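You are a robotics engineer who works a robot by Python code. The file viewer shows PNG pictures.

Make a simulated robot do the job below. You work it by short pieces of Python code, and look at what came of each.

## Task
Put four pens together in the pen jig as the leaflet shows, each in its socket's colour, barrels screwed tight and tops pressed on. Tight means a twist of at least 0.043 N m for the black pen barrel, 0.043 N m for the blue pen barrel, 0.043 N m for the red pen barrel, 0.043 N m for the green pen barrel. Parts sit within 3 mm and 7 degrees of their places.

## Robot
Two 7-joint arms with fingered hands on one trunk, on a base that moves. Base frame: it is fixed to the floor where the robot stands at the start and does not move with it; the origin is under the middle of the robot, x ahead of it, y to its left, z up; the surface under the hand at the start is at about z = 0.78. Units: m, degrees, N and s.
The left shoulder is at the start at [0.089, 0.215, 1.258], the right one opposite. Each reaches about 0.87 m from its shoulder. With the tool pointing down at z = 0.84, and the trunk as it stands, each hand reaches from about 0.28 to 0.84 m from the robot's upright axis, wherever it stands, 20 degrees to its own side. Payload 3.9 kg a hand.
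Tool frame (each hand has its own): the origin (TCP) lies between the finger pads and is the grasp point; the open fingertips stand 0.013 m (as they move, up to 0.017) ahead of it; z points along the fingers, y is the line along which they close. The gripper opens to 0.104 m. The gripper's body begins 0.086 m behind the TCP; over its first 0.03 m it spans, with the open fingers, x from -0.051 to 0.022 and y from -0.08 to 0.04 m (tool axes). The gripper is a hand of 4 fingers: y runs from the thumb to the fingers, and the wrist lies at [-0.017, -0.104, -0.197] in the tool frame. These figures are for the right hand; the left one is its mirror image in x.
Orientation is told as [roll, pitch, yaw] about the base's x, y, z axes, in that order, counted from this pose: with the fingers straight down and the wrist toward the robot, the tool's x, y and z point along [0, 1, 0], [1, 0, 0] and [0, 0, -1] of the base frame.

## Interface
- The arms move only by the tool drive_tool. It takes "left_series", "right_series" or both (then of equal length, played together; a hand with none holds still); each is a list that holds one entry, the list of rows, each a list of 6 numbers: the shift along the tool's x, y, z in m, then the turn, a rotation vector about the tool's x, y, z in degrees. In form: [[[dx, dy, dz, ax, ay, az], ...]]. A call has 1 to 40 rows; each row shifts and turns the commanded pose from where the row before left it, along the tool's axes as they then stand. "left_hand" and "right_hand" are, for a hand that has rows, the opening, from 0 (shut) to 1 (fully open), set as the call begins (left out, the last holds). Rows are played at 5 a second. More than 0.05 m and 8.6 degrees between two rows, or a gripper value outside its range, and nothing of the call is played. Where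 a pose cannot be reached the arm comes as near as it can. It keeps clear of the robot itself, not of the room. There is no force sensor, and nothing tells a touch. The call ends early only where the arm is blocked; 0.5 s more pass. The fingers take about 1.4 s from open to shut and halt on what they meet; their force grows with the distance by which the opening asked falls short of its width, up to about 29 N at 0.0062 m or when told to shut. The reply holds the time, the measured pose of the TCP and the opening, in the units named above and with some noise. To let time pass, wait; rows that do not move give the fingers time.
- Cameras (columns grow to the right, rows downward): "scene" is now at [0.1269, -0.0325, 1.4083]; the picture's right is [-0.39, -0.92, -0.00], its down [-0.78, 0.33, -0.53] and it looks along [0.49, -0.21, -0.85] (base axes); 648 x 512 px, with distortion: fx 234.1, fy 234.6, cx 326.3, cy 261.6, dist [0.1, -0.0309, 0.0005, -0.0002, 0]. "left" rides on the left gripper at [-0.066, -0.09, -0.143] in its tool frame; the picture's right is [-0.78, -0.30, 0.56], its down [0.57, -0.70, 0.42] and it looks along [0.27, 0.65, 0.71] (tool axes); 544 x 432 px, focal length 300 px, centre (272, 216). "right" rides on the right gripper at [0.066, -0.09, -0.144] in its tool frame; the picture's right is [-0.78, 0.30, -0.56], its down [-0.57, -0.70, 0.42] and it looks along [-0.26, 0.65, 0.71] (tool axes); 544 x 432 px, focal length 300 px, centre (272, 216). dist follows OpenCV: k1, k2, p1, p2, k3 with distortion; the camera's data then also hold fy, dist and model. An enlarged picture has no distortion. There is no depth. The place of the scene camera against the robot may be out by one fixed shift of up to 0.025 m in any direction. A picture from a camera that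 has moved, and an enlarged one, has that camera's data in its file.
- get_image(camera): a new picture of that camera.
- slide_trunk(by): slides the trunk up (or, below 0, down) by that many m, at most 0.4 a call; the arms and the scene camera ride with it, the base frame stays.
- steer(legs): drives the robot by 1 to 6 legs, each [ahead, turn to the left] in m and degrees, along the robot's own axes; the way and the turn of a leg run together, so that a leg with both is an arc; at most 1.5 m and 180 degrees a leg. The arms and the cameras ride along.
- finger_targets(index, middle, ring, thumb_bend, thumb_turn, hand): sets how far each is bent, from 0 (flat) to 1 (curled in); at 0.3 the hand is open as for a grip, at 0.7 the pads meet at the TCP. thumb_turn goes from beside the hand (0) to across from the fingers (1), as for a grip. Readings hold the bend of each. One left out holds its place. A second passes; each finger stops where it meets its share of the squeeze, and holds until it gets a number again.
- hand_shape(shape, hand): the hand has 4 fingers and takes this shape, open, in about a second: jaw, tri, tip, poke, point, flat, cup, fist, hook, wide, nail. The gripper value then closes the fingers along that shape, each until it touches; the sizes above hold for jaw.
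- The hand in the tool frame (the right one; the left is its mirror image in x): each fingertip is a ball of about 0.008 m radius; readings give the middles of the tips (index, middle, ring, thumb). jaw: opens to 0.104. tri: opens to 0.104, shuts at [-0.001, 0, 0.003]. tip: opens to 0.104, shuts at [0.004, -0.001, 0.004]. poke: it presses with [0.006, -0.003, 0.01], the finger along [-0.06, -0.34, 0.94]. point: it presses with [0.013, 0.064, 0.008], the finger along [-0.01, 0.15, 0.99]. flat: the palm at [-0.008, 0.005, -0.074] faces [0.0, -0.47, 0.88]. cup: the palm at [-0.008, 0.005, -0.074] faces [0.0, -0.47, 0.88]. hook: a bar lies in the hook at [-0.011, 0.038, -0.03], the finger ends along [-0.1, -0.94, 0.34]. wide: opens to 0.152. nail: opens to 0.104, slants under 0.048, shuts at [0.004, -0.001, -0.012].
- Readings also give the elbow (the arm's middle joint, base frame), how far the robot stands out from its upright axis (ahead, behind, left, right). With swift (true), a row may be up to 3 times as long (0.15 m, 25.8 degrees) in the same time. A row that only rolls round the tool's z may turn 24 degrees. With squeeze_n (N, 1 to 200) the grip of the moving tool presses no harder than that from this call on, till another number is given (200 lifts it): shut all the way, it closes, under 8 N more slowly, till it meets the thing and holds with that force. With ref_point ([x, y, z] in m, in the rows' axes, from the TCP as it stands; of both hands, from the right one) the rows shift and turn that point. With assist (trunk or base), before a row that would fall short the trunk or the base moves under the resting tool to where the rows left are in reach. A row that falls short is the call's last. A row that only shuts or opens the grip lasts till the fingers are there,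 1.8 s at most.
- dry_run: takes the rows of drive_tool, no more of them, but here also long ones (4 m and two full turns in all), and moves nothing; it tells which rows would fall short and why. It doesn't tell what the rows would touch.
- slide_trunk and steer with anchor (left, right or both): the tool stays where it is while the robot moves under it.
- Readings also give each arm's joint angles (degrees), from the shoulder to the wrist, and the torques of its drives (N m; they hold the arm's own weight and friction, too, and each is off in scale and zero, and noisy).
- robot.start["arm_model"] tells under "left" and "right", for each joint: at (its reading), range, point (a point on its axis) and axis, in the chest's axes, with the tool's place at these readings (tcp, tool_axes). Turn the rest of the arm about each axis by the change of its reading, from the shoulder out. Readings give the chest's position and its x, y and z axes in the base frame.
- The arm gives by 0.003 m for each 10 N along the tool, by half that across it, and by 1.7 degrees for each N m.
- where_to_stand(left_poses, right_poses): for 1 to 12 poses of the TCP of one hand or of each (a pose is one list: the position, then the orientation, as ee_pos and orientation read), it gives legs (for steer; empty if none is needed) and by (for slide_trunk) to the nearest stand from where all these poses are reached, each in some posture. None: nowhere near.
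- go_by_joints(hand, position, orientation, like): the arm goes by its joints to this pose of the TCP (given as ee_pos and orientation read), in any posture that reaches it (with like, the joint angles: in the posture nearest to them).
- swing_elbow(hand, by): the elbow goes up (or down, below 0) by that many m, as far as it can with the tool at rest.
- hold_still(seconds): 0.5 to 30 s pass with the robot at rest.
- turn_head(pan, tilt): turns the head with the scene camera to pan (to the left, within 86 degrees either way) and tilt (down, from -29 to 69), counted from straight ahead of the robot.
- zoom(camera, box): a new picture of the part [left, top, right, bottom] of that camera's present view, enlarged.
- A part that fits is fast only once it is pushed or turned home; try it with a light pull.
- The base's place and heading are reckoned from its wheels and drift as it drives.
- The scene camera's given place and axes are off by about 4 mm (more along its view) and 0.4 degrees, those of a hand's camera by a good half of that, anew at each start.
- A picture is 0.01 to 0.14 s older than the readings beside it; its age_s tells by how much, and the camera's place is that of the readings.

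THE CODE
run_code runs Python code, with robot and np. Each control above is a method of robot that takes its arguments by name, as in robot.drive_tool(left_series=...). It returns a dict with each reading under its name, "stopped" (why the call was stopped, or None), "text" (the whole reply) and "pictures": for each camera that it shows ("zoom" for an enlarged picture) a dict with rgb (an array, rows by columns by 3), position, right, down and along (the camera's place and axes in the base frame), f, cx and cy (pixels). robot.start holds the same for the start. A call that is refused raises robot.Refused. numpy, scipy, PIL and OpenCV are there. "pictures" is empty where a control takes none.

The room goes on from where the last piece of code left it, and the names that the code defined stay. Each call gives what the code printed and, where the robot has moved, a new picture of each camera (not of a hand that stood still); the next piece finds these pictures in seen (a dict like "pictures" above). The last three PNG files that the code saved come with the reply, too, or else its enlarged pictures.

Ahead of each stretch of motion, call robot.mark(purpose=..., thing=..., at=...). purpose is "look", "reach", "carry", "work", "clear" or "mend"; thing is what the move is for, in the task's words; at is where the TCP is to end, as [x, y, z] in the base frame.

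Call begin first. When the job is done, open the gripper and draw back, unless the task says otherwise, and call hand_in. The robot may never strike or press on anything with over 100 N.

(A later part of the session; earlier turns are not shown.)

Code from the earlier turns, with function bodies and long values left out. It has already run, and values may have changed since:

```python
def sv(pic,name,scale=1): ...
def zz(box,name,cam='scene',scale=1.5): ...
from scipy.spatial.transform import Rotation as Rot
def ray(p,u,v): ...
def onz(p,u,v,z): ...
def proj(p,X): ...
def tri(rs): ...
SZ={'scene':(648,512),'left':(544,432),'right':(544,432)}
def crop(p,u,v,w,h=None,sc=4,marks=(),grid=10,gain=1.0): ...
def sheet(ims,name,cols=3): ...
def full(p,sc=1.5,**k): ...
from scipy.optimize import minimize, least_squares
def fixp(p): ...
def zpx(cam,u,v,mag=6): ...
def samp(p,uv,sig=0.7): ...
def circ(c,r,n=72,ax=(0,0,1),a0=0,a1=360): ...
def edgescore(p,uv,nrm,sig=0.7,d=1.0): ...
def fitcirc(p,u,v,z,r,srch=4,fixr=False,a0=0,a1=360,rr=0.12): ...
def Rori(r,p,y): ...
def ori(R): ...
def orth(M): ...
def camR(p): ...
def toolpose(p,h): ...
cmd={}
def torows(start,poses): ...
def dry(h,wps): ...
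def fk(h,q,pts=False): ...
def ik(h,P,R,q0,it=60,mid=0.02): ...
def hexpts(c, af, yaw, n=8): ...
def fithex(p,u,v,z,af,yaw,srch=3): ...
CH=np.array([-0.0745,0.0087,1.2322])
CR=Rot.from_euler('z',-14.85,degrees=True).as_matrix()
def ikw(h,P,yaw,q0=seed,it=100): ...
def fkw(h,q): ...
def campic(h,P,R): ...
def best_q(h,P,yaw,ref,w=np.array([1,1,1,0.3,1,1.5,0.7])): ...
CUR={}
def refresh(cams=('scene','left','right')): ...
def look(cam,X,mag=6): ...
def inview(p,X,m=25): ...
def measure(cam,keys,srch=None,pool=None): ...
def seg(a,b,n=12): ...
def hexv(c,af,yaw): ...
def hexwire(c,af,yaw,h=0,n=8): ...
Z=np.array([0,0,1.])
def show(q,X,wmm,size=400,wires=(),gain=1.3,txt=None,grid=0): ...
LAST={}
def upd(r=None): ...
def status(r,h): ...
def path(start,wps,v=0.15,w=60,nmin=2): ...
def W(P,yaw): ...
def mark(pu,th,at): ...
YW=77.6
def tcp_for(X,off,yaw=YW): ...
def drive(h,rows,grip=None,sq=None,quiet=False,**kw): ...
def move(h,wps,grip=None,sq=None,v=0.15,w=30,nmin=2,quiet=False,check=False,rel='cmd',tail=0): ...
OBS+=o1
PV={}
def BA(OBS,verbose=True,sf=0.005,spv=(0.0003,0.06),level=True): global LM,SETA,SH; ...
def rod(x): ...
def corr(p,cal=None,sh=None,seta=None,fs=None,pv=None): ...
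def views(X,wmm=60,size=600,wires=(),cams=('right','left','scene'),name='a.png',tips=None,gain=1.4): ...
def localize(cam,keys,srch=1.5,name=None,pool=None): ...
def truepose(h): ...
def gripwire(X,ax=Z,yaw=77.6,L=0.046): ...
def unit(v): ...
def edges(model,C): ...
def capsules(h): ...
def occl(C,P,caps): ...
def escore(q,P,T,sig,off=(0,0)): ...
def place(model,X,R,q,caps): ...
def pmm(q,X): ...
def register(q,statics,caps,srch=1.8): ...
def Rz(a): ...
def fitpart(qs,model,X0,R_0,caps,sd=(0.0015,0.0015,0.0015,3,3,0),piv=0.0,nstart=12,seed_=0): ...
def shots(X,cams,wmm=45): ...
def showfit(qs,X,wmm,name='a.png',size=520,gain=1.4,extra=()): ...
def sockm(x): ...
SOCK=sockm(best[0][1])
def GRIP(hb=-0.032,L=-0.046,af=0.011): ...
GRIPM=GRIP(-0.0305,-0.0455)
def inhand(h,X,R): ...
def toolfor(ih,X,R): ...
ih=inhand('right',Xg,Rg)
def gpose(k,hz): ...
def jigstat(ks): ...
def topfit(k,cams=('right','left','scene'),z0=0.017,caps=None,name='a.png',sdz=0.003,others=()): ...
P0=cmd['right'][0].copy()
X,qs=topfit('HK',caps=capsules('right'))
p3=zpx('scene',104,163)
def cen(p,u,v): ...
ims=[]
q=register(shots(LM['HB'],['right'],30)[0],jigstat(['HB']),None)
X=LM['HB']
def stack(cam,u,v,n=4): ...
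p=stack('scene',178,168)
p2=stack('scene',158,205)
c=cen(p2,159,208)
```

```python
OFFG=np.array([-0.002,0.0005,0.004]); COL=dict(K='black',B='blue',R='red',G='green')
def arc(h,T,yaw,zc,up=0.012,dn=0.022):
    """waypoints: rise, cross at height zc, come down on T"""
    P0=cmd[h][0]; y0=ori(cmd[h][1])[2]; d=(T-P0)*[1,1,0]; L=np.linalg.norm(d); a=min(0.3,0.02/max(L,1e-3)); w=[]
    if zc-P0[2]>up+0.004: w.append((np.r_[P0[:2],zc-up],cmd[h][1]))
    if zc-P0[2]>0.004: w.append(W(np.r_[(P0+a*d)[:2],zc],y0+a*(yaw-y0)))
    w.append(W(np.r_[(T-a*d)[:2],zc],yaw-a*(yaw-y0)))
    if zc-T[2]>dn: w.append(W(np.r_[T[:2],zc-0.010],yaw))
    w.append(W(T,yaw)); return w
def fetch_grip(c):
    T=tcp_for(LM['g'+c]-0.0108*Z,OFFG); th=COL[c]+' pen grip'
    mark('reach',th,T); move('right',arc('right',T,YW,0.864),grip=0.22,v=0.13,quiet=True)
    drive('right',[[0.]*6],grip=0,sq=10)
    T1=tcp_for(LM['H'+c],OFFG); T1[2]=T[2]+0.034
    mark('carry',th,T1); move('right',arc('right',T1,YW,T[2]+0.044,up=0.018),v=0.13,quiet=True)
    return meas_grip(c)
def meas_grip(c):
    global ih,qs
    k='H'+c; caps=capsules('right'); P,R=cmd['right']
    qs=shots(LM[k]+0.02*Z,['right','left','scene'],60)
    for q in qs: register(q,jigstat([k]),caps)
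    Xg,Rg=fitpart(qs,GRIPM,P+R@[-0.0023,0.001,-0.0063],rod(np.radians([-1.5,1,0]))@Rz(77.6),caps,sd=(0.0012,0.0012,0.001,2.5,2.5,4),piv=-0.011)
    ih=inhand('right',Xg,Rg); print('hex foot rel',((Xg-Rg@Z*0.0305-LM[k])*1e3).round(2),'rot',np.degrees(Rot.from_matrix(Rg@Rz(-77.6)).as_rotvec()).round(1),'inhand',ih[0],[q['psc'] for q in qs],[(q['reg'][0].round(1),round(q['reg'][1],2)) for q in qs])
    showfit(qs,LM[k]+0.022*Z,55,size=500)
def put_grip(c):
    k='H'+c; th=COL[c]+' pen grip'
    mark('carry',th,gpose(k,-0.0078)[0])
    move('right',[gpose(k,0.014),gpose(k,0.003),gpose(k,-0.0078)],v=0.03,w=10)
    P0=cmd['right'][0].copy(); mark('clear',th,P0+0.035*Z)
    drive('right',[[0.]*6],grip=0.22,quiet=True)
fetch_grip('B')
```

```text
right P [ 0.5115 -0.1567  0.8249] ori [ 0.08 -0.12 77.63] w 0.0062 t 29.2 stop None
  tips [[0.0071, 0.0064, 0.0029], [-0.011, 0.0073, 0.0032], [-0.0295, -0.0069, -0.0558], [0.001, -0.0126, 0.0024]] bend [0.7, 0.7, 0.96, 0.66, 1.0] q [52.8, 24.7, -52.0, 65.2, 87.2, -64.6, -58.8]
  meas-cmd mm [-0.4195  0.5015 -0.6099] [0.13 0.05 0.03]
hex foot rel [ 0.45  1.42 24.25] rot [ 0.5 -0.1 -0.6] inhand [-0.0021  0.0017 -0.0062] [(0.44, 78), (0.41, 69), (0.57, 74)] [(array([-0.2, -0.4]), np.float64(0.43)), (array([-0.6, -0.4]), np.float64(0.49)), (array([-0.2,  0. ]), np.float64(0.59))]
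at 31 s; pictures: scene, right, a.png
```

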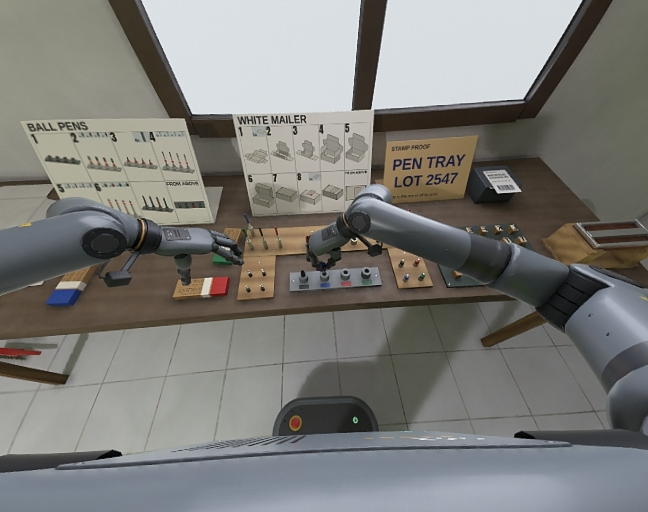

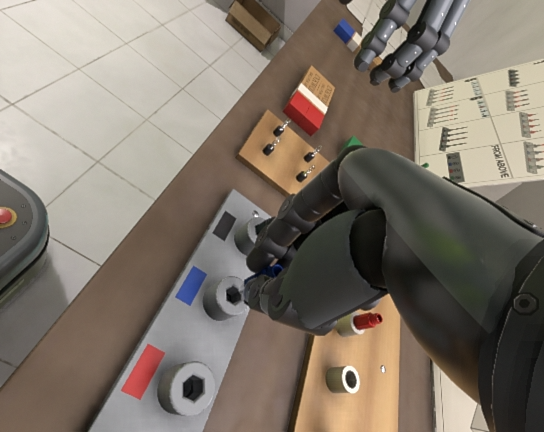

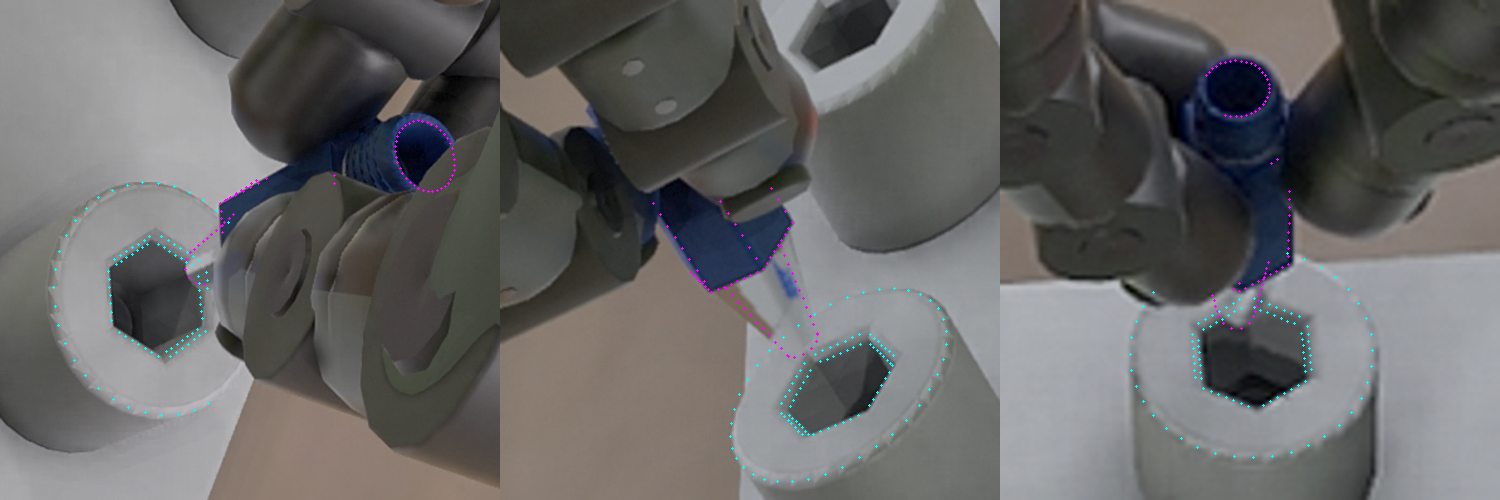

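```python
put_grip('B'); fetch_grip('R')
_=topfit('HB',cams=('left','scene'),z0=0.0225,caps=capsules('right'),name=None)
```

```text
right P [ 0.3913 -0.1246  0.8266] ori [ 0.22  0.36 78.24] w 0.0032 t 33.4 stop None
  tips [[0.0065, 0.0066, 0.0039], [-0.0113, 0.0071, 0.0039], [-0.03, -0.0046, -0.0635], [0.0, -0.0125, 0.0021]] bend [0.7, 0.7, 1.0, 0.67, 1.0] q [39.4, 40.6, -57.1, 102.6, 76.7, -58.8, -38.6]
  meas-cmd mm [ 0.5991  1.0367 -0.8955] [0.22 0.17 0.05]
  err mm [ 0.5991  1.0367 -0.8955] rows 8
right P [ 0.523  -0.1088  0.8234] ori [-0.15 -0.08 77.73] w 0.0054 t 38.8 stop None
  tips [[0.0069, 0.0088, 0.0037], [-0.0104, 0.0075, 0.0034], [-0.0305, -0.007, -0.0564], [0.0, -0.0113, 0.0018]] bend [0.7, 0.7, 0.97, 0.67, 1.0] q [55.8, 18.4, -54.2, 60.4, 85.5, -62.1, -56.4]
  meas-cmd mm [ 0.248  -0.3964 -2.0035] [ 0.04 -0.17  0.13]
hex foot rel [-1.09 -0.42 26.45] rot [-2.9  1.1 -3.7] inhand [-0.0013  0.0015 -0.0085] [(0.34, 83), (0.41, 65), (0.56, 86)] [(array([-0.3, -0.9]), np.float64(0.44)), (array([-0.9, -0.2]), np.float64(0.54)), (array([0.6, 0.2]), np.float64(0.61))]
HB top rel. socket mm [-0.21 -0.19 22.17] rot [ 0.2 -0.2 -0.6] [(0.65, 82), (0.68, 75)] [array([-0.5, -0.3]), array([-0.1,  0.2])]
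at 41 s; pictures: scene, right, a.png
```

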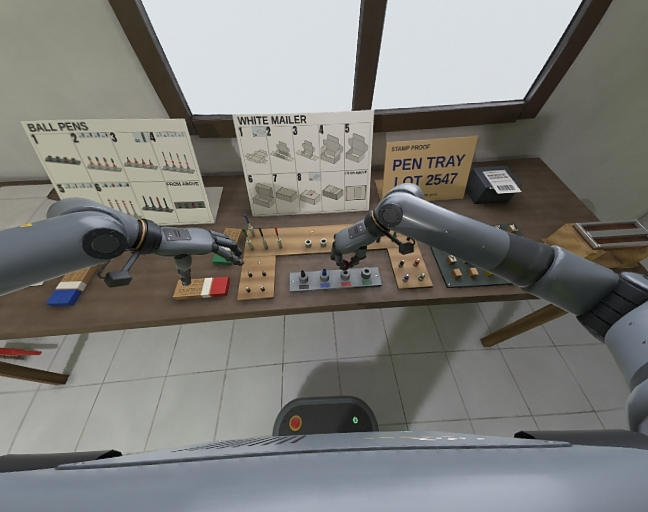

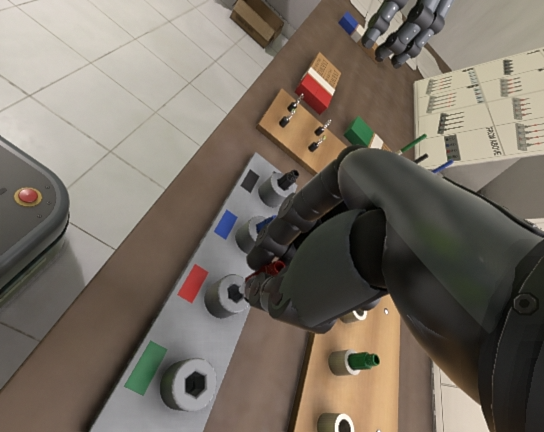

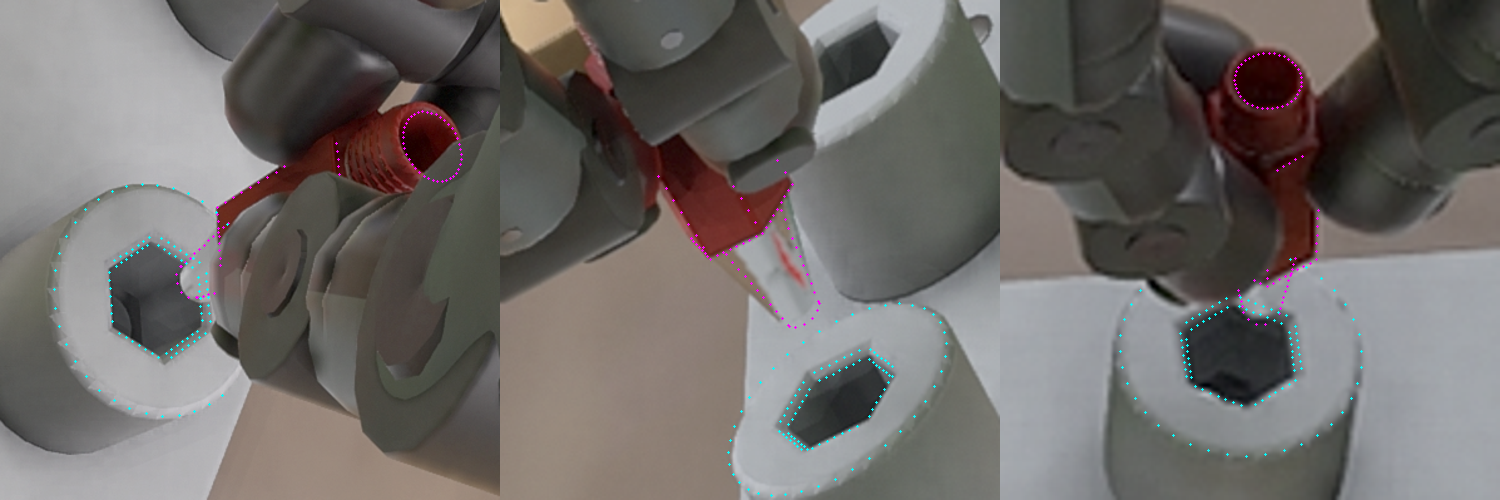

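```python
def put_grip(c):
    k='H'+c; th=COL[c]+' pen grip'; hz=-0.0078
    hz+=max(0,0.8268-gpose(k,hz)[0][2])
    mark('carry',th,gpose(k,hz)[0])
    move('right',[gpose(k,0.014),gpose(k,0.003),gpose(k,hz)],v=0.03,w=10)
    P0=cmd['right'][0].copy(); mark('clear',th,P0+0.035*Z)
    drive('right',[[0.]*6],grip=0.22,quiet=True)
put_grip('R'); fetch_grip('G')
_=topfit('HR',cams=('left','scene'),z0=0.0225,caps=capsules('right'),name=None)
```

```text
right P [ 0.3785 -0.1853  0.8295] ori [-0.76 -2.97 81.12] w 0.0033 t 43.7 stop None
  tips [[0.0069, 0.0088, 0.0037], [-0.0114, 0.0054, 0.0031], [-0.0293, -0.0052, -0.0644], [0.0, -0.0113, 0.0018]] bend [0.7, 0.71, 1.0, 0.68, 1.0] q [34.2, 47.6, -49.9, 103.5, 86.6, -60.7, -52.9]
  meas-cmd mm [0.0588 0.4481 2.7363] [-0.12 -0.16 -0.2 ]
  err mm [0.0588 0.4481 2.7363] rows 9
right P [ 0.5022 -0.2071  0.8243] ori [ 0.25 -0.07 77.65] w 0.0047 t 49.2 stop None
  tips [[0.0071, 0.0088, 0.0042], [-0.0114, 0.0067, 0.0033], [-0.0299, -0.0071, -0.0601], [0.0003, -0.0098, 0.0017]] bend [0.7, 0.7, 0.99, 0.67, 1.0] q [51.1, 30.1, -50.4, 66.8, 90.1, -66.6, -62.7]
  meas-cmd mm [ 1.0291 -0.9598 -1.1285] [0.12 0.23 0.05]
hex foot rel [-0.41 -1.21 25.2 ] rot [-3.6  0.4 -2.6] inhand [-0.0017  0.0012 -0.0072] [(0.39, 63), (0.47, 74), (0.62, 76)] [(array([-0.2,  0.4]), np.float64(0.43)), (array([-0.7, -0.6]), np.float64(0.58)), (array([0.4, 0.2]), np.float64(0.64))]
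HR top rel. socket mm [-0.07  0.98 23.17] rot [ 0.7 -0.1 -0.5] [(0.63, 85), (0.64, 85)] [array([-0.5, -0.2]), array([0.9, 0.2])]
at 52 s; pictures: scene, right, a.png
```

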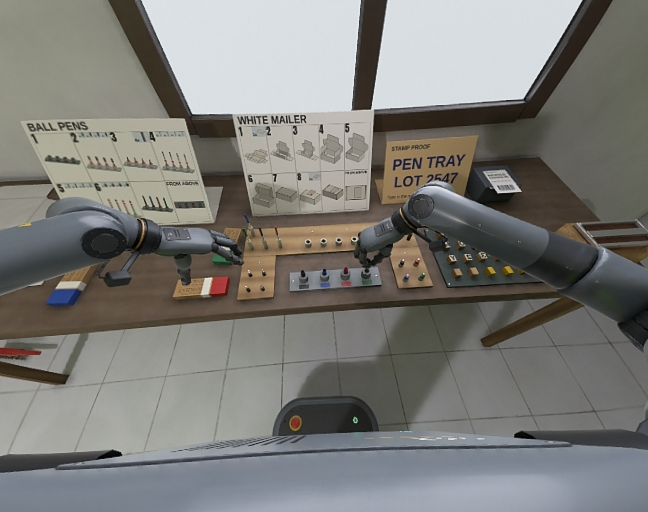

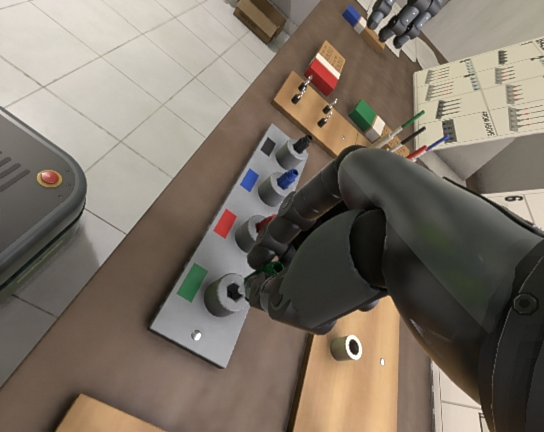

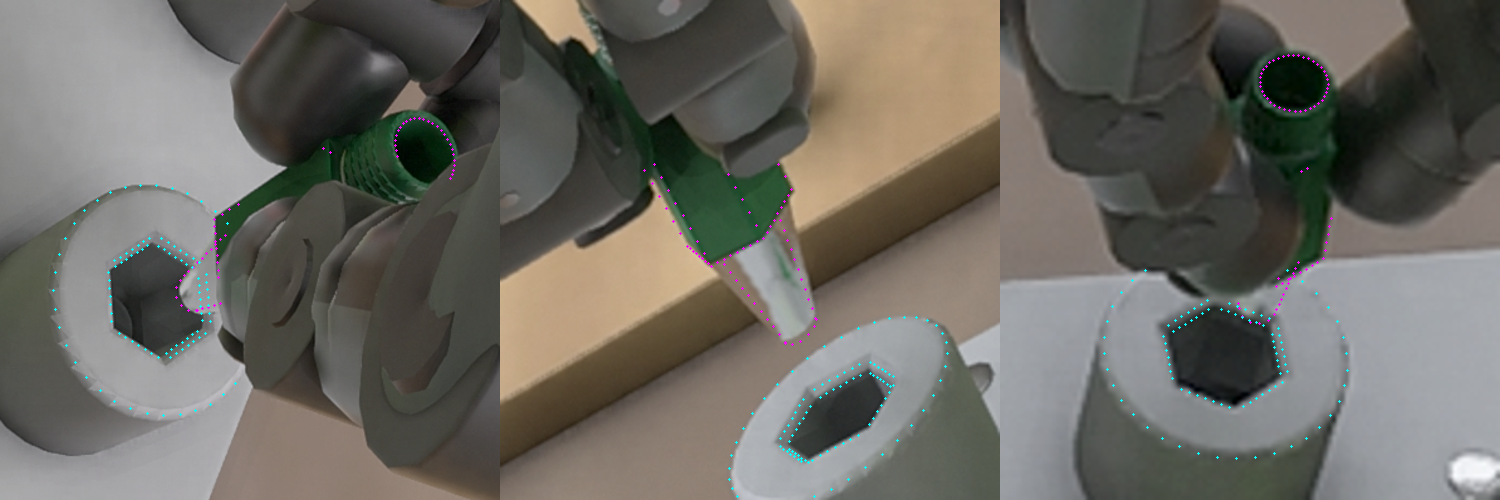

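```python
localize('left',['sC','jL','bB'],1.5)
c=corr(CUR['left']); cs=corr(CUR['scene'])
SP={}
for n,(u,v) in dict(a=(298,233),b=(342,226),c=(297,268),d=(343,264)).items(): SP[n]=onz(c,u,v,0.805); print(n,SP[n])
ims=[];SQ={}
for n in 'abcd':
    SQ[n]=shots(SP[n],['left','scene'],40)
    ims+=[show(q,SP[n],40,480,grid=10 if q['cam']=='scene' else 25) for q in SQ[n]]
sheet(ims,'a.png',4)
```

```text
left loc: dpos(base) mm [-0.09  0.32 -0.12] drot [0.08 0.01 0.02] res {'sC': 0.17, 'jL': 0.21, 'bB': 0.01}
a [0.4552 0.0464 0.805 ]
b [0.4063 0.0583 0.805 ]
c [0.4627 0.0852 0.805 ]
d [0.4146 0.0969 0.805 ]
at 52 s; pictures: a.png
```

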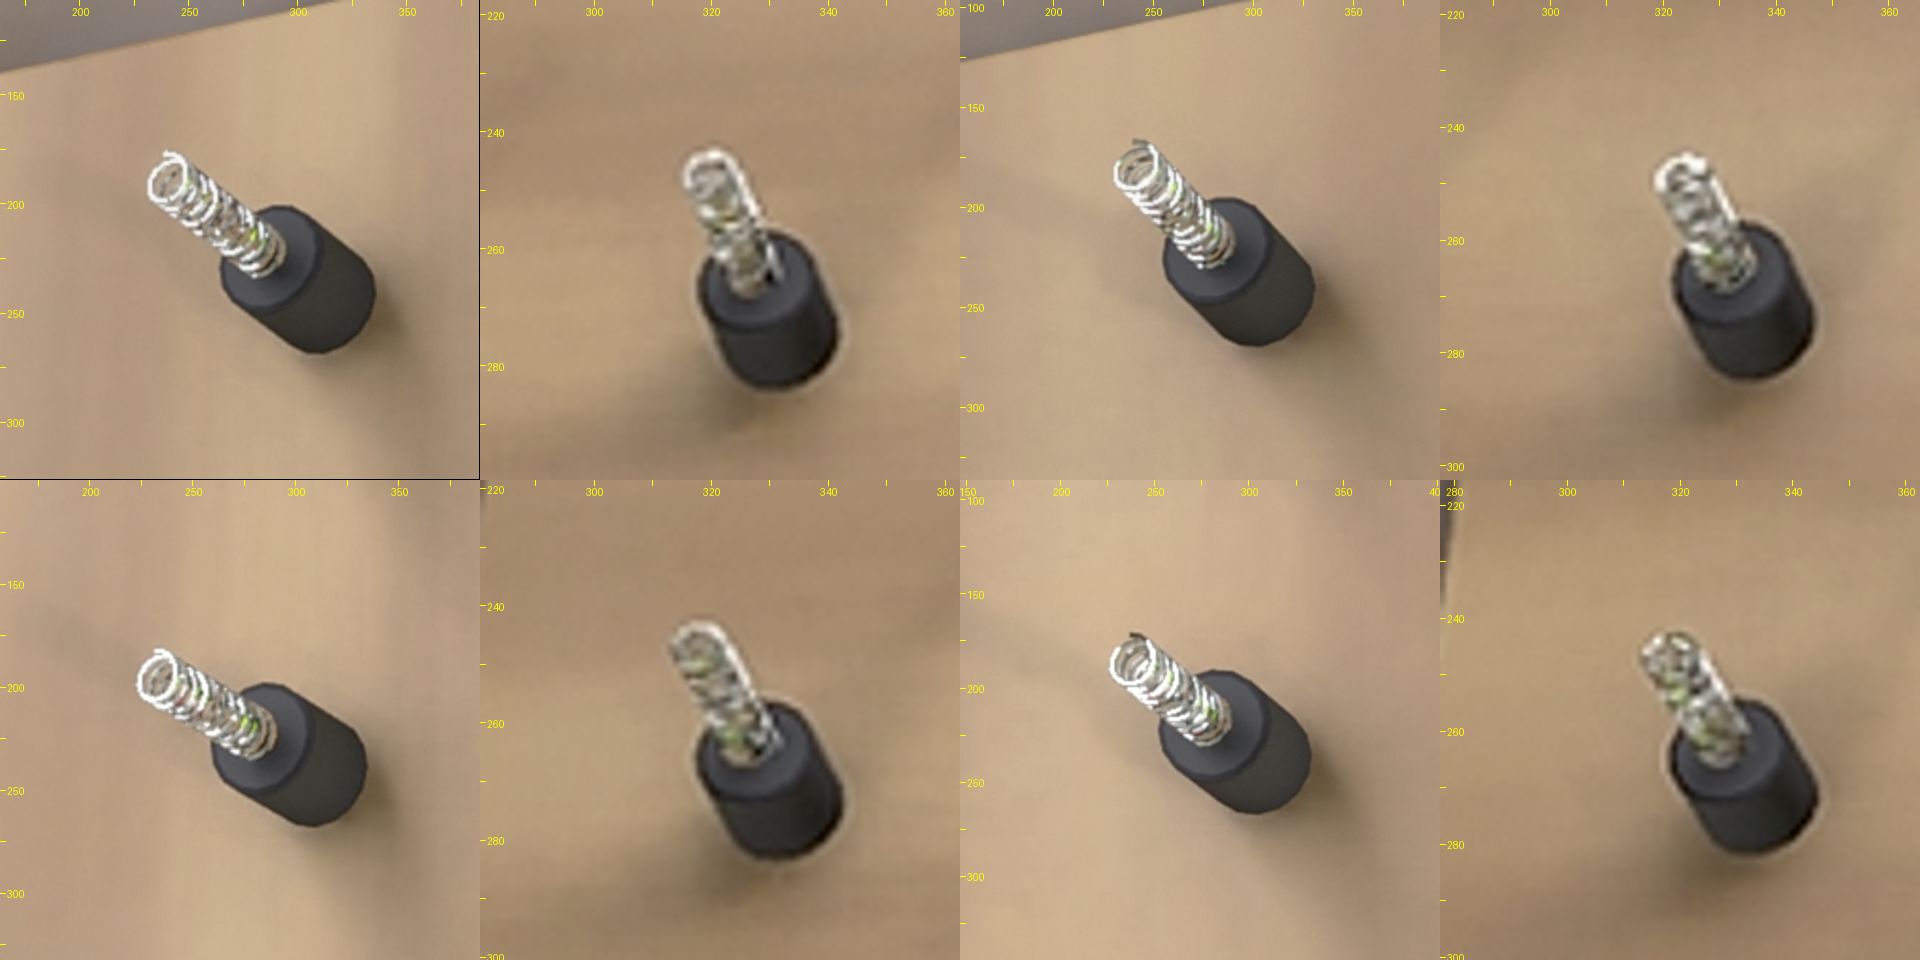

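```python
refresh(); localize('left',['sC','jL','bB'],1.5); localize('scene',['sC','jL','bB','bG','bK','sD'],1.5)
def shots(X,cams,wmm=45,keep=False):
    qs=[]
    for c in cams:
        if not keep: PV.pop(CUR[c]['view'],None)
        d=(np.array(X)-corr(CUR[c])['position'])@corr(CUR[c])['along']; mag=min(6,(SZ[c][1]*d/(wmm*1e-3))/CUR[c]['f'])
        qs.append(corr(look(c,X,max(1.5,mag))))
    return qs
def PED(r=0.005,h=0.012): return [('circ',0,r),('near',-h,r),('sil',0,r,-h,r)]
ims=[];PEDS={};SPT={}
for n in 'abcd':
    qs=SQ[n]=shots(SP[n],['left','scene'],40,True)
    X0=onz(qs[0],*proj(qs[0],SP[n])[0]+[17,10],0.799); X0=SP[n]*[1,1,0]+0.799*Z
    if n=='a':
        res=[]
        for r_ in (0.0048,0.0051,0.0054):
            for h_ in (0.010,0.012,0.014):
                X,R=fitpart(qs,PED(r_,h_),X0,np.eye(3),None,sd=(0.002,0.002,0.002,0,0,0)); res.append((sum(q['psc'][0] for q in qs),r_,h_,X))
        res.sort(key=lambda x:-x[0]); print(res[:3]); PEDM=PED(*res[0][1:3])
    X,R=fitpart(qs,PEDM,X0,np.eye(3),None,sd=(0.002,0.002,0.002,0,0,0)); PEDS[n]=X
    for q in qs: q['static']=q['part']
    X2,R=fitpart(qs,[('circ',0,0.0022),('sil',0,0.0023,-0.015,0.0023)],X+0.018*Z,np.eye(3),None,sd=(0.0005,0.0005,0.002,1.5,1.5,0)); SPT[n]=X2
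    print(n,X,((X2-X)*1e3).round(1),np.degrees(Rot.from_matrix(R).as_rotvec()).round(1))
    ims+=[show(q,SP[n],36,360,[q['part'],q['static']]) for q in qs]
sheet(ims,'a.png',4)
```

```text
left loc: dpos(base) mm [-0.09  0.32 -0.12] drot [0.08 0.01 0.02] res {'sC': 0.17, 'jL': 0.21, 'bB': 0.01}
scene loc: dpos(base) mm [-0.34 -0.51 -0.05] drot [ 0.13  0.   -0.17] res {'sC': 0.42, 'jL': 0.58, 'bB': 1.39, 'bG': 1.99, 'bK': 1.32, 'sD': 1.76}
[(1.4100000000000001, 0.0048, 0.01, array([0.4562, 0.045 , 0.797 ])), (1.35, 0.0051, 0.01, array([0.4562, 0.0451, 0.7969])), (1.2999999999999998, 0.0048, 0.012, array([0.4562, 0.0452, 0.7977]))]
a [0.4562 0.045  0.797 ] [-0.   0.  17.2] [-0.4  0.1  0. ]
b [0.4072 0.056  0.7974] [-0.  -0.1 17.1] [-0.3 -0.2  0. ]
c [0.4646 0.0844 0.7975] [ 0.1 -0.2 16.8] [-0.4 -0.5  0. ]
d [0.4158 0.095  0.7973] [ 0.  -0.2 17.4] [-0.1 -0.6  0. ]
at 52 s; pictures: a.png
```

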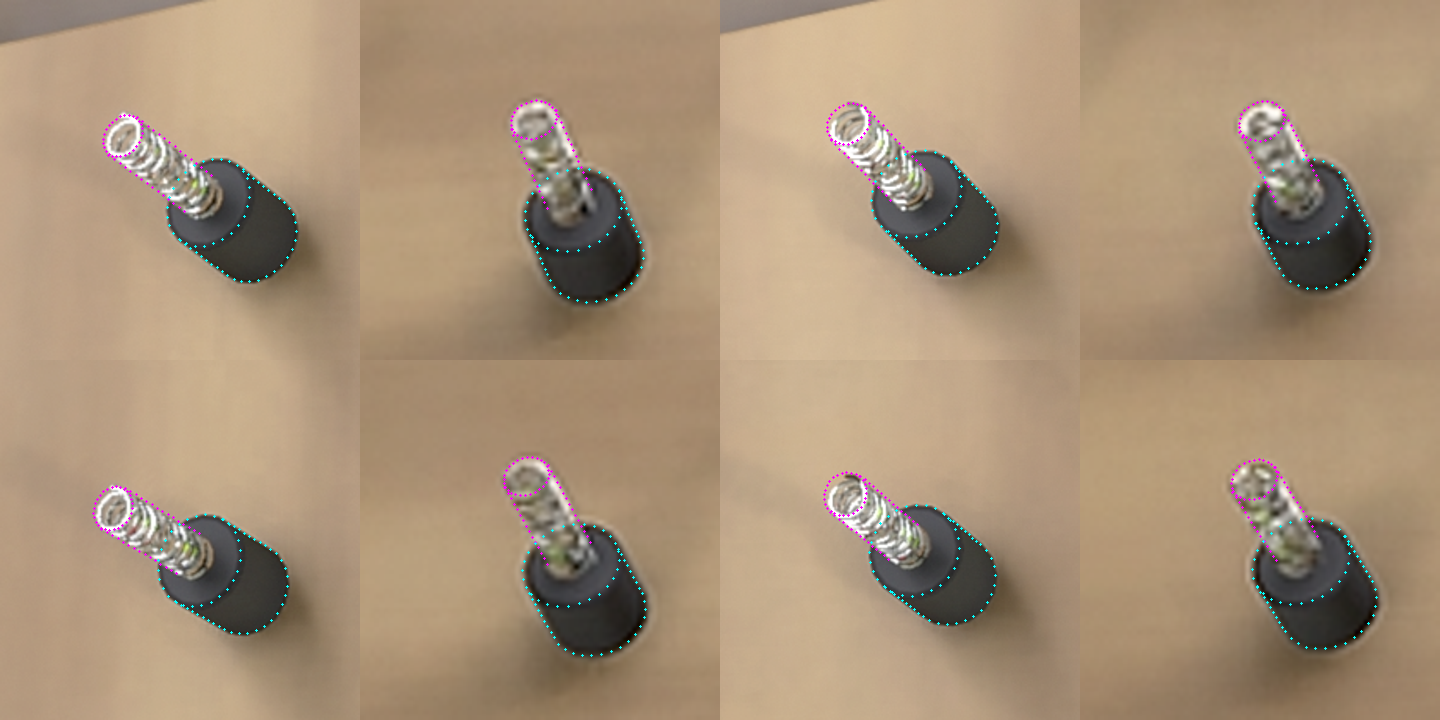

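```python
put_grip('G')
RW=(np.array([0.50,-0.385,0.90]),Rori(0,0,92)@rod(np.radians([-18,0,0])))
c=campic('right',*RW); print(c['position'],proj(c,[LM[k]+0.025*Z for k in ['HK','HB','HR','HG']]).round().tolist())
P0=cmd['right'][0].copy()
wps=[(P0+0.028*Z,cmd['right'][1]),W(P0+[0.02,-0.025,0.062],82),RW]
mark('clear','green pen grip (then wait above the barrels)',RW[0])
r=move('right',wps,v=0.14,check=True)
for k in ['HK','HB','HR','HG']:
    X,qs=topfit(k,z0=0.0225,name='a.png' if k=='HG' else None); LM['T'+k[1]]=X
```

```text
right P [ 0.3641 -0.2465  0.8255] ori [ 0.19 -3.46 80.27] w 0.0045 t 54.4 stop None
  tips [[0.007, 0.0079, 0.0033], [-0.0113, 0.0063, 0.0027], [-0.03, -0.0035, -0.0649], [0.0009, -0.0107, 0.0019]] bend [0.7, 0.71, 1.0, 0.67, 1.0] q [30.7, 53.7, -45.5, 102.4, 93.8, -62.6, -60.4]
  meas-cmd mm [-0.474  -0.5987 -1.3192] [-0.18 -0.12  0.11]
  err mm [-0.474  -0.5987 -1.3192] rows 9
[ 0.4383 -0.5171  1.0086] [[226.0, 121.0], [207.0, 125.0], [180.0, 131.0], [145.0, 139.0]]
Traceback (most recent call last):
  File "code40", line 8, in <module>
    r=move('right',wps,v=0.14,check=True)
  File "code23", line 20, in move
    assert t.startswith('every row'),t
           ~~~~~~~~~~~~^^^^^^^^^^^^^
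AssertionError: right hand would fall short: row 10, 11, 12 (row 10: the arm is stretched; short by 0.006 m and 1.0 degrees; no clear posture reaches the last pose from here; it does with the base 0.1 m ahead and 0.0 to the left; it does with the tool turned by [-21.0, -21.0, -6.0] degrees about the base axes; with assist the robot looks for a place from which the rows are in reach)
right fingertips at the last pose, as now bent (base frame): [[0.491, -0.365, 0.902], [0.51, -0.364, 0.903], [0.53, -0.407, 0.951], [0.5, -0.404, 0.891]]
at 56 s; pictures: scene, right
```

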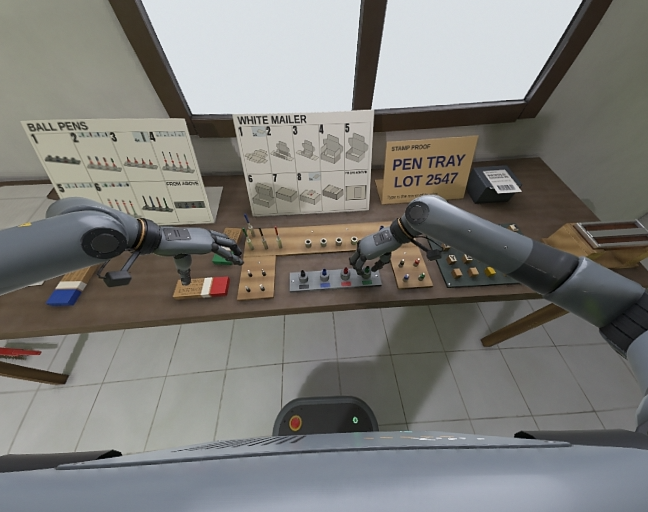

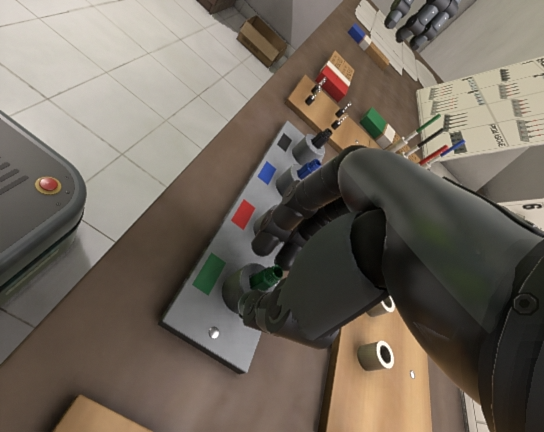

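```python
for P,y,t in [((0.47,-0.385,0.90),85,15),((0.46,-0.385,0.90),82,14),((0.45,-0.385,0.90),80,12),((0.44,-0.385,0.90),78,10)]:
    RW=(np.array(P),Rori(0,0,y)@rod(np.radians([-t,0,0])))
    wps=[(P0+0.028*Z,cmd['right'][1]),W(P0+[0.02,-0.025,0.062],80),RW]
    t_=robot.dry_run(right_series=[torows(cmd['right'],path(cmd['right'],wps))])['text']
    q,e=ik('right',CR.T@(RW[0]-CH),CR.T@RW[1],LAST['right']['right_joint angles'])
    print(P,t_[:40],q.round(),e)
    if t_.startswith('every') and q[3]>25: break
c=campic('right',*RW); print(c['position'],proj(c,[LM[k]+0.025*Z for k in ['HK','HB','HR','HG']]).round().tolist())
mark('clear','green pen grip (then wait above the barrels)',RW[0])
r=move('right',wps,v=0.14,check=True)
for k in ['HK','HB','HR','HG']:
    X,qs=topfit(k,z0=0.0225,name='a.png' if k=='HG' else None); LM['T'+k[1]]=X
```

```text
(0.47, -0.385, 0.9) every row is in reach
right fingertips a [ 55.  38. -32.  42. 107. -94. -95.] 1.7620619972990716e-14
[ 0.3931 -0.5028  1.0152] [[227.0, 109.0], [209.0, 118.0], [186.0, 130.0], [155.0, 146.0]]
right P [ 0.4693 -0.3837  0.8977] ori [  0.32 -15.    85.05] w 0.0257 t 58.4 stop None
  tips [[0.008, 0.0183, 0.0037], [-0.0107, 0.0201, 0.0028], [-0.0304, -0.0068, -0.0545], [0.0004, -0.0205, 0.0021]] bend [0.62, 0.61, 0.95, 0.6, 1.0] q [56.3, 39.0, -35.7, 41.3, 109.6, -93.5, -95.5]
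  meas-cmd mm [-0.7137  1.317  -2.2738] [0.02 0.3  0.13]
  err mm [-0.7137  1.317  -2.2738] rows 11
HK top rel. socket mm [ 0.04  0.13 22.7 ] rot [-0.8 -0.5  1. ] [(0.54, 85), (0.68, 75), (0.71, 82)] [array([-1. ,  1.5]), array([-0.3, -0.4]), array([0.4, 0.4])]
HB top rel. socket mm [-0.34 -0.01 22.69] rot [0.4 0.  0.4] [(0.56, 85), (0.62, 82), (0.64, 75)] [array([-0.6,  1.4]), array([-0.4, -0.6]), array([-0.4,  0.5])]
HR top rel. socket mm [-0.11  0.16 22.76] rot [ 0.1 -0.2  0.3] [(0.6, 85), (0.63, 85), (0.65, 85)] [array([-0.4,  1.3]), array([-0.4, -0.3]), array([-0.1,  0.2])]
HG top rel. socket mm [ 0.11 -0.25 22.7 ] rot [ 0.2 -0.3 -0.6] [(0.55, 85), (0.63, 85), (0.68, 85)] [array([-0.8,  0.8]), array([-0.3, -0.3]), array([-0. ,  0.3])]
at 58 s; pictures: scene, right, a.png
```

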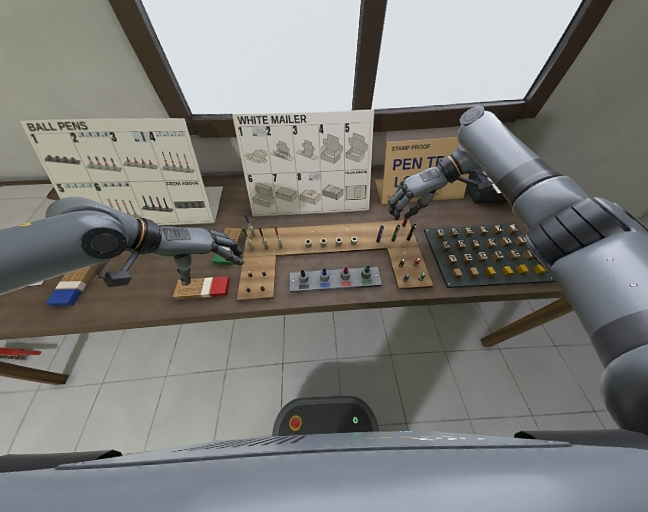

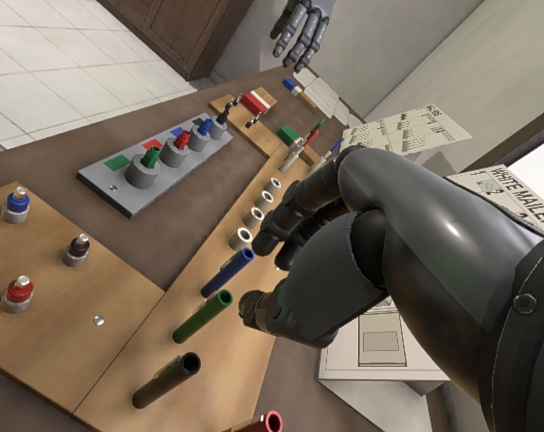

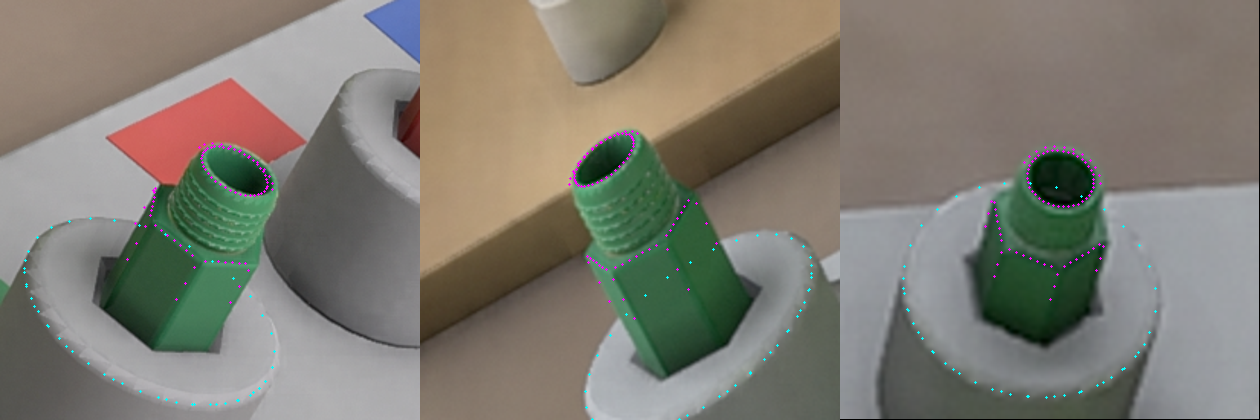

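```python
YL=-102.4
for n in 'abcd': LM['p'+n]=PEDS[n]
print(dry('left',[(0.407,0.056,0.84,YL),(0.407,0.056,0.815,YL),(0.4065,-0.064,0.86,YL),(0.366,-0.246,0.85,YL),(0.366,-0.246,0.95,YL),(0.6,0.07,0.96,YL),(0.6,0.07,0.87,YL),(0.55,-0.02,0.87,YL)]).split('\n')[0])
OFFS=np.array([-0.004,-0.001,0.0035])
T=tcp_for(SPT['b']-0.0045*Z,OFFS,YL)
mark('reach','first spring',T)
r=robot.hand_shape(shape='tip',hand='left'); print(r['left_fingertips'],r['left_bend'])
r=move('left',[W(T+[0.002,0.012,0.05],YL+4),W(T+0.02*Z,YL)],grip=0.15,v=0.1,check=True)
qs=views(SPT['b']+0.003*Z,60,cams=('left','right','scene'),tips='left')
```

```text
every row is in reach
[[-0.012, 0.0577, 0.0033], [0.0111, -0.0029, -0.0439], [0.0297, -0.0082, -0.0488], [0.0003, -0.0605, 0.001]] [0.32, 0.92, 0.92, 0.3, 0.98]
left P [0.4109 0.0548 0.833 ] ori [  -0.21   -0.18 -102.21] w 0.0171 t 61.6 stop None
  tips [[-0.0081, 0.0154, 0.0043], [0.0111, -0.0041, -0.0463], [0.03, -0.0074, -0.0532], [0.0005, -0.0162, 0.0024]] bend [0.65, 0.93, 0.95, 0.64, 1.0] q [25.5, 64.6, -45.9, 114.0, 90.2, -55.3, -50.0]
  meas-cmd mm [ 0.0324  0.692  -0.5349] [-0.13  0.24  0.18]
  err mm [ 0.0324  0.692  -0.5349] rows 9
at 62 s; pictures: scene, left, a.png
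```

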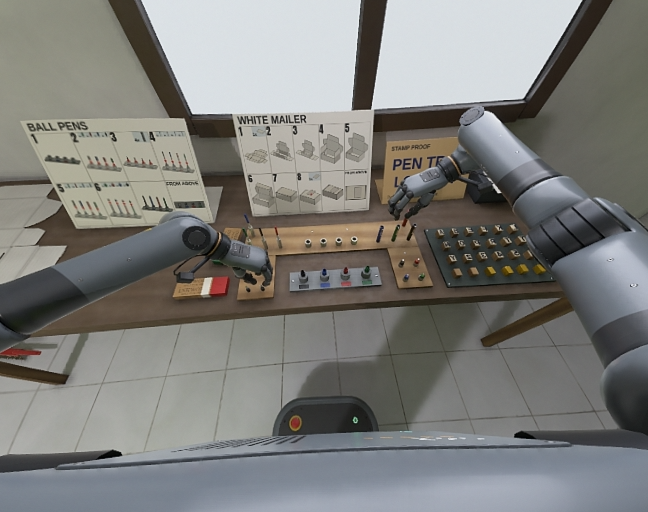

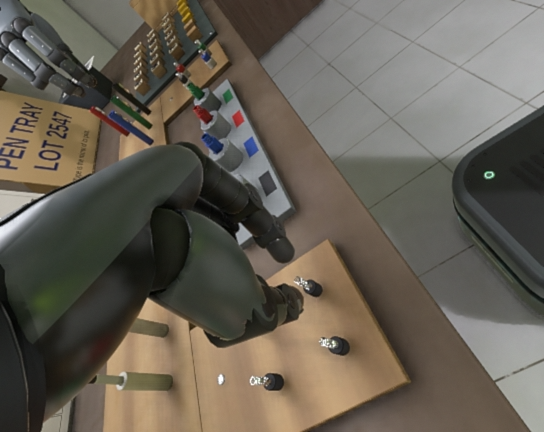

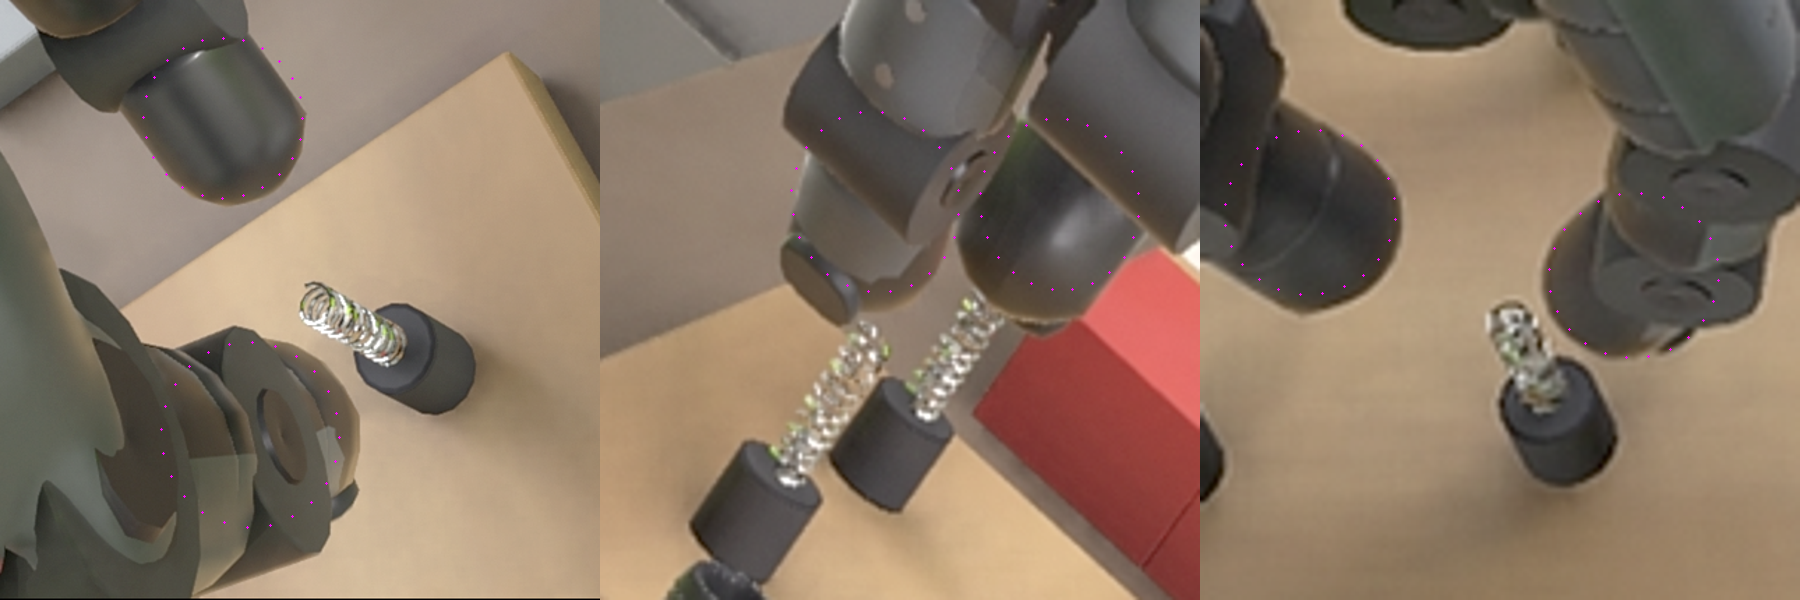

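```python
def ballpts(q,X,r,ax,caps=None,lim=0.1):
    v=unit(X-q['position']); P=circ(X,r,48,ax=v); N=(P-X)/r; T=np.cross(v,N); ok=N@ax>-lim
    if caps: ok&=~occl(q['position'],P,caps)
    return P[ok]-X,T[ok]
def fitball(qs,X0,r,ax,caps=None,sd=0.001):
    E=[ballpts(q,X0,r,ax,caps) for q in qs]; y=np.zeros(3)
    for sg,st in [(0.3,0.6),(0,0.2)]:
        f=lambda y:-sum(escore(q,P+X0+y*sd,T,round(max(0.8,sg*pmm(q,X0)),1)).sum() for q,(P,T) in zip(qs,E) if len(P))+0.5*y@y
        y=minimize(f,y,method='Nelder-Mead',options=dict(initial_simplex=np.vstack([y,y+np.eye(3)*st]),xatol=0.02,fatol=0.01)).x
    X=X0+y*sd
    for q,(P,T) in zip(qs,E): q['part']=np.vstack([q.get('part',np.zeros((0,3))),P+X])
    return X,-f(y)
def fittips(h,qs,idx=(0,3)):
    P,R=cmd[h]; t=np.array(LAST[h][h+'_fingertips']); caps=capsules(h); out=[]
    for i in idx:
        oth=[c for j,c in enumerate(caps) if j//2!=i]
        ax=R@(unit([0,-0.75,0.66]) if i<3 else unit([0,0.75,0.66]))
        X,s_=fitball(qs,P+R@t[i],0.0078 if i<3 else 0.009,ax,oth); out.append(X); print(' tip',i,'seen in tool',(R.T@(X-P)*1e3).round(1),'read',t[i]*1e3,round(s_,1))
    return out
caps=capsules('left')
qs=shots(SPT['b']+0.003*Z,('left','right','scene'),60)
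for q in qs: register(q,[(PEDM,LM['pb'],np.eye(3))],caps,2.5); print(q['reg'])
tp=fittips('left',qs); showfit(qs,SPT['b']+0.003*Z,55,size=560)
```

```text
(array([ 0.0173, -0.6133]), np.float64(0.6540488004684448), 62)
(array([-0.9748,  1.2568]), np.float64(0.6172744035720825), 62)
(array([ 0.048 , -0.0115]), np.float64(0.7099048495292664), 62)
 tip 0 seen in tool [-7.8 13.5  5.3] read [-8.1 15.4  4.3] 42.5
 tip 3 seen in tool [  0.3 -17.9   4. ] read [  0.5 -16.2   2.4] 37.6
at 62 s; pictures: a.png
```

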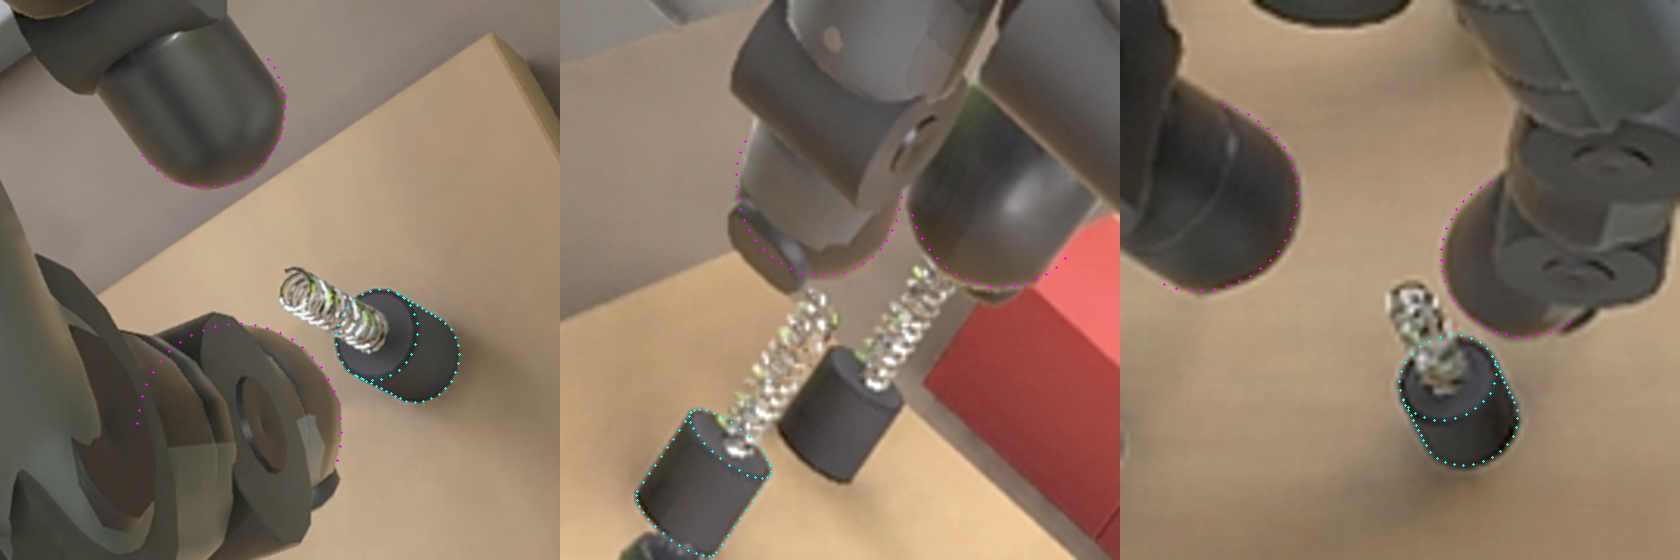

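```python
OFFS=np.array([-0.0038,-0.0023,0.0047])
T=tcp_for(LM['pb']+(0.0171-0.0042)*Z,OFFS,YL)
mark('reach','first spring',T)
r=move('left',[W(T+0.008*Z,YL),W(T,YL)],v=0.04,quiet=True)
r=drive('left',[[0.]*6],grip=0,sq=5)
qs=shots(LM['pb']+0.01*Z,('left','right','scene'),50); showfit(qs,LM['pb']+0.01*Z,45,size=500)
```

```text
left P [0.4103 0.0515 0.8148] ori [  -0.14   -0.09 -102.23] w 0.0001 t 64.2 stop None
  tips [[-0.0065, 0.0057, 0.0043], [0.0108, -0.0026, -0.0509], [0.0297, -0.0072, -0.059], [0.0008, -0.009, 0.0029]] bend [0.7, 0.97, 0.99, 0.7, 1.0] q [25.1, 62.7, -47.3, 111.9, 88.6, -54.3, -51.0]
  meas-cmd mm [-0.095  -1.4132 -0.2323] [-0.06  0.15  0.17]
at 64 s; pictures: scene, left, a.png
```

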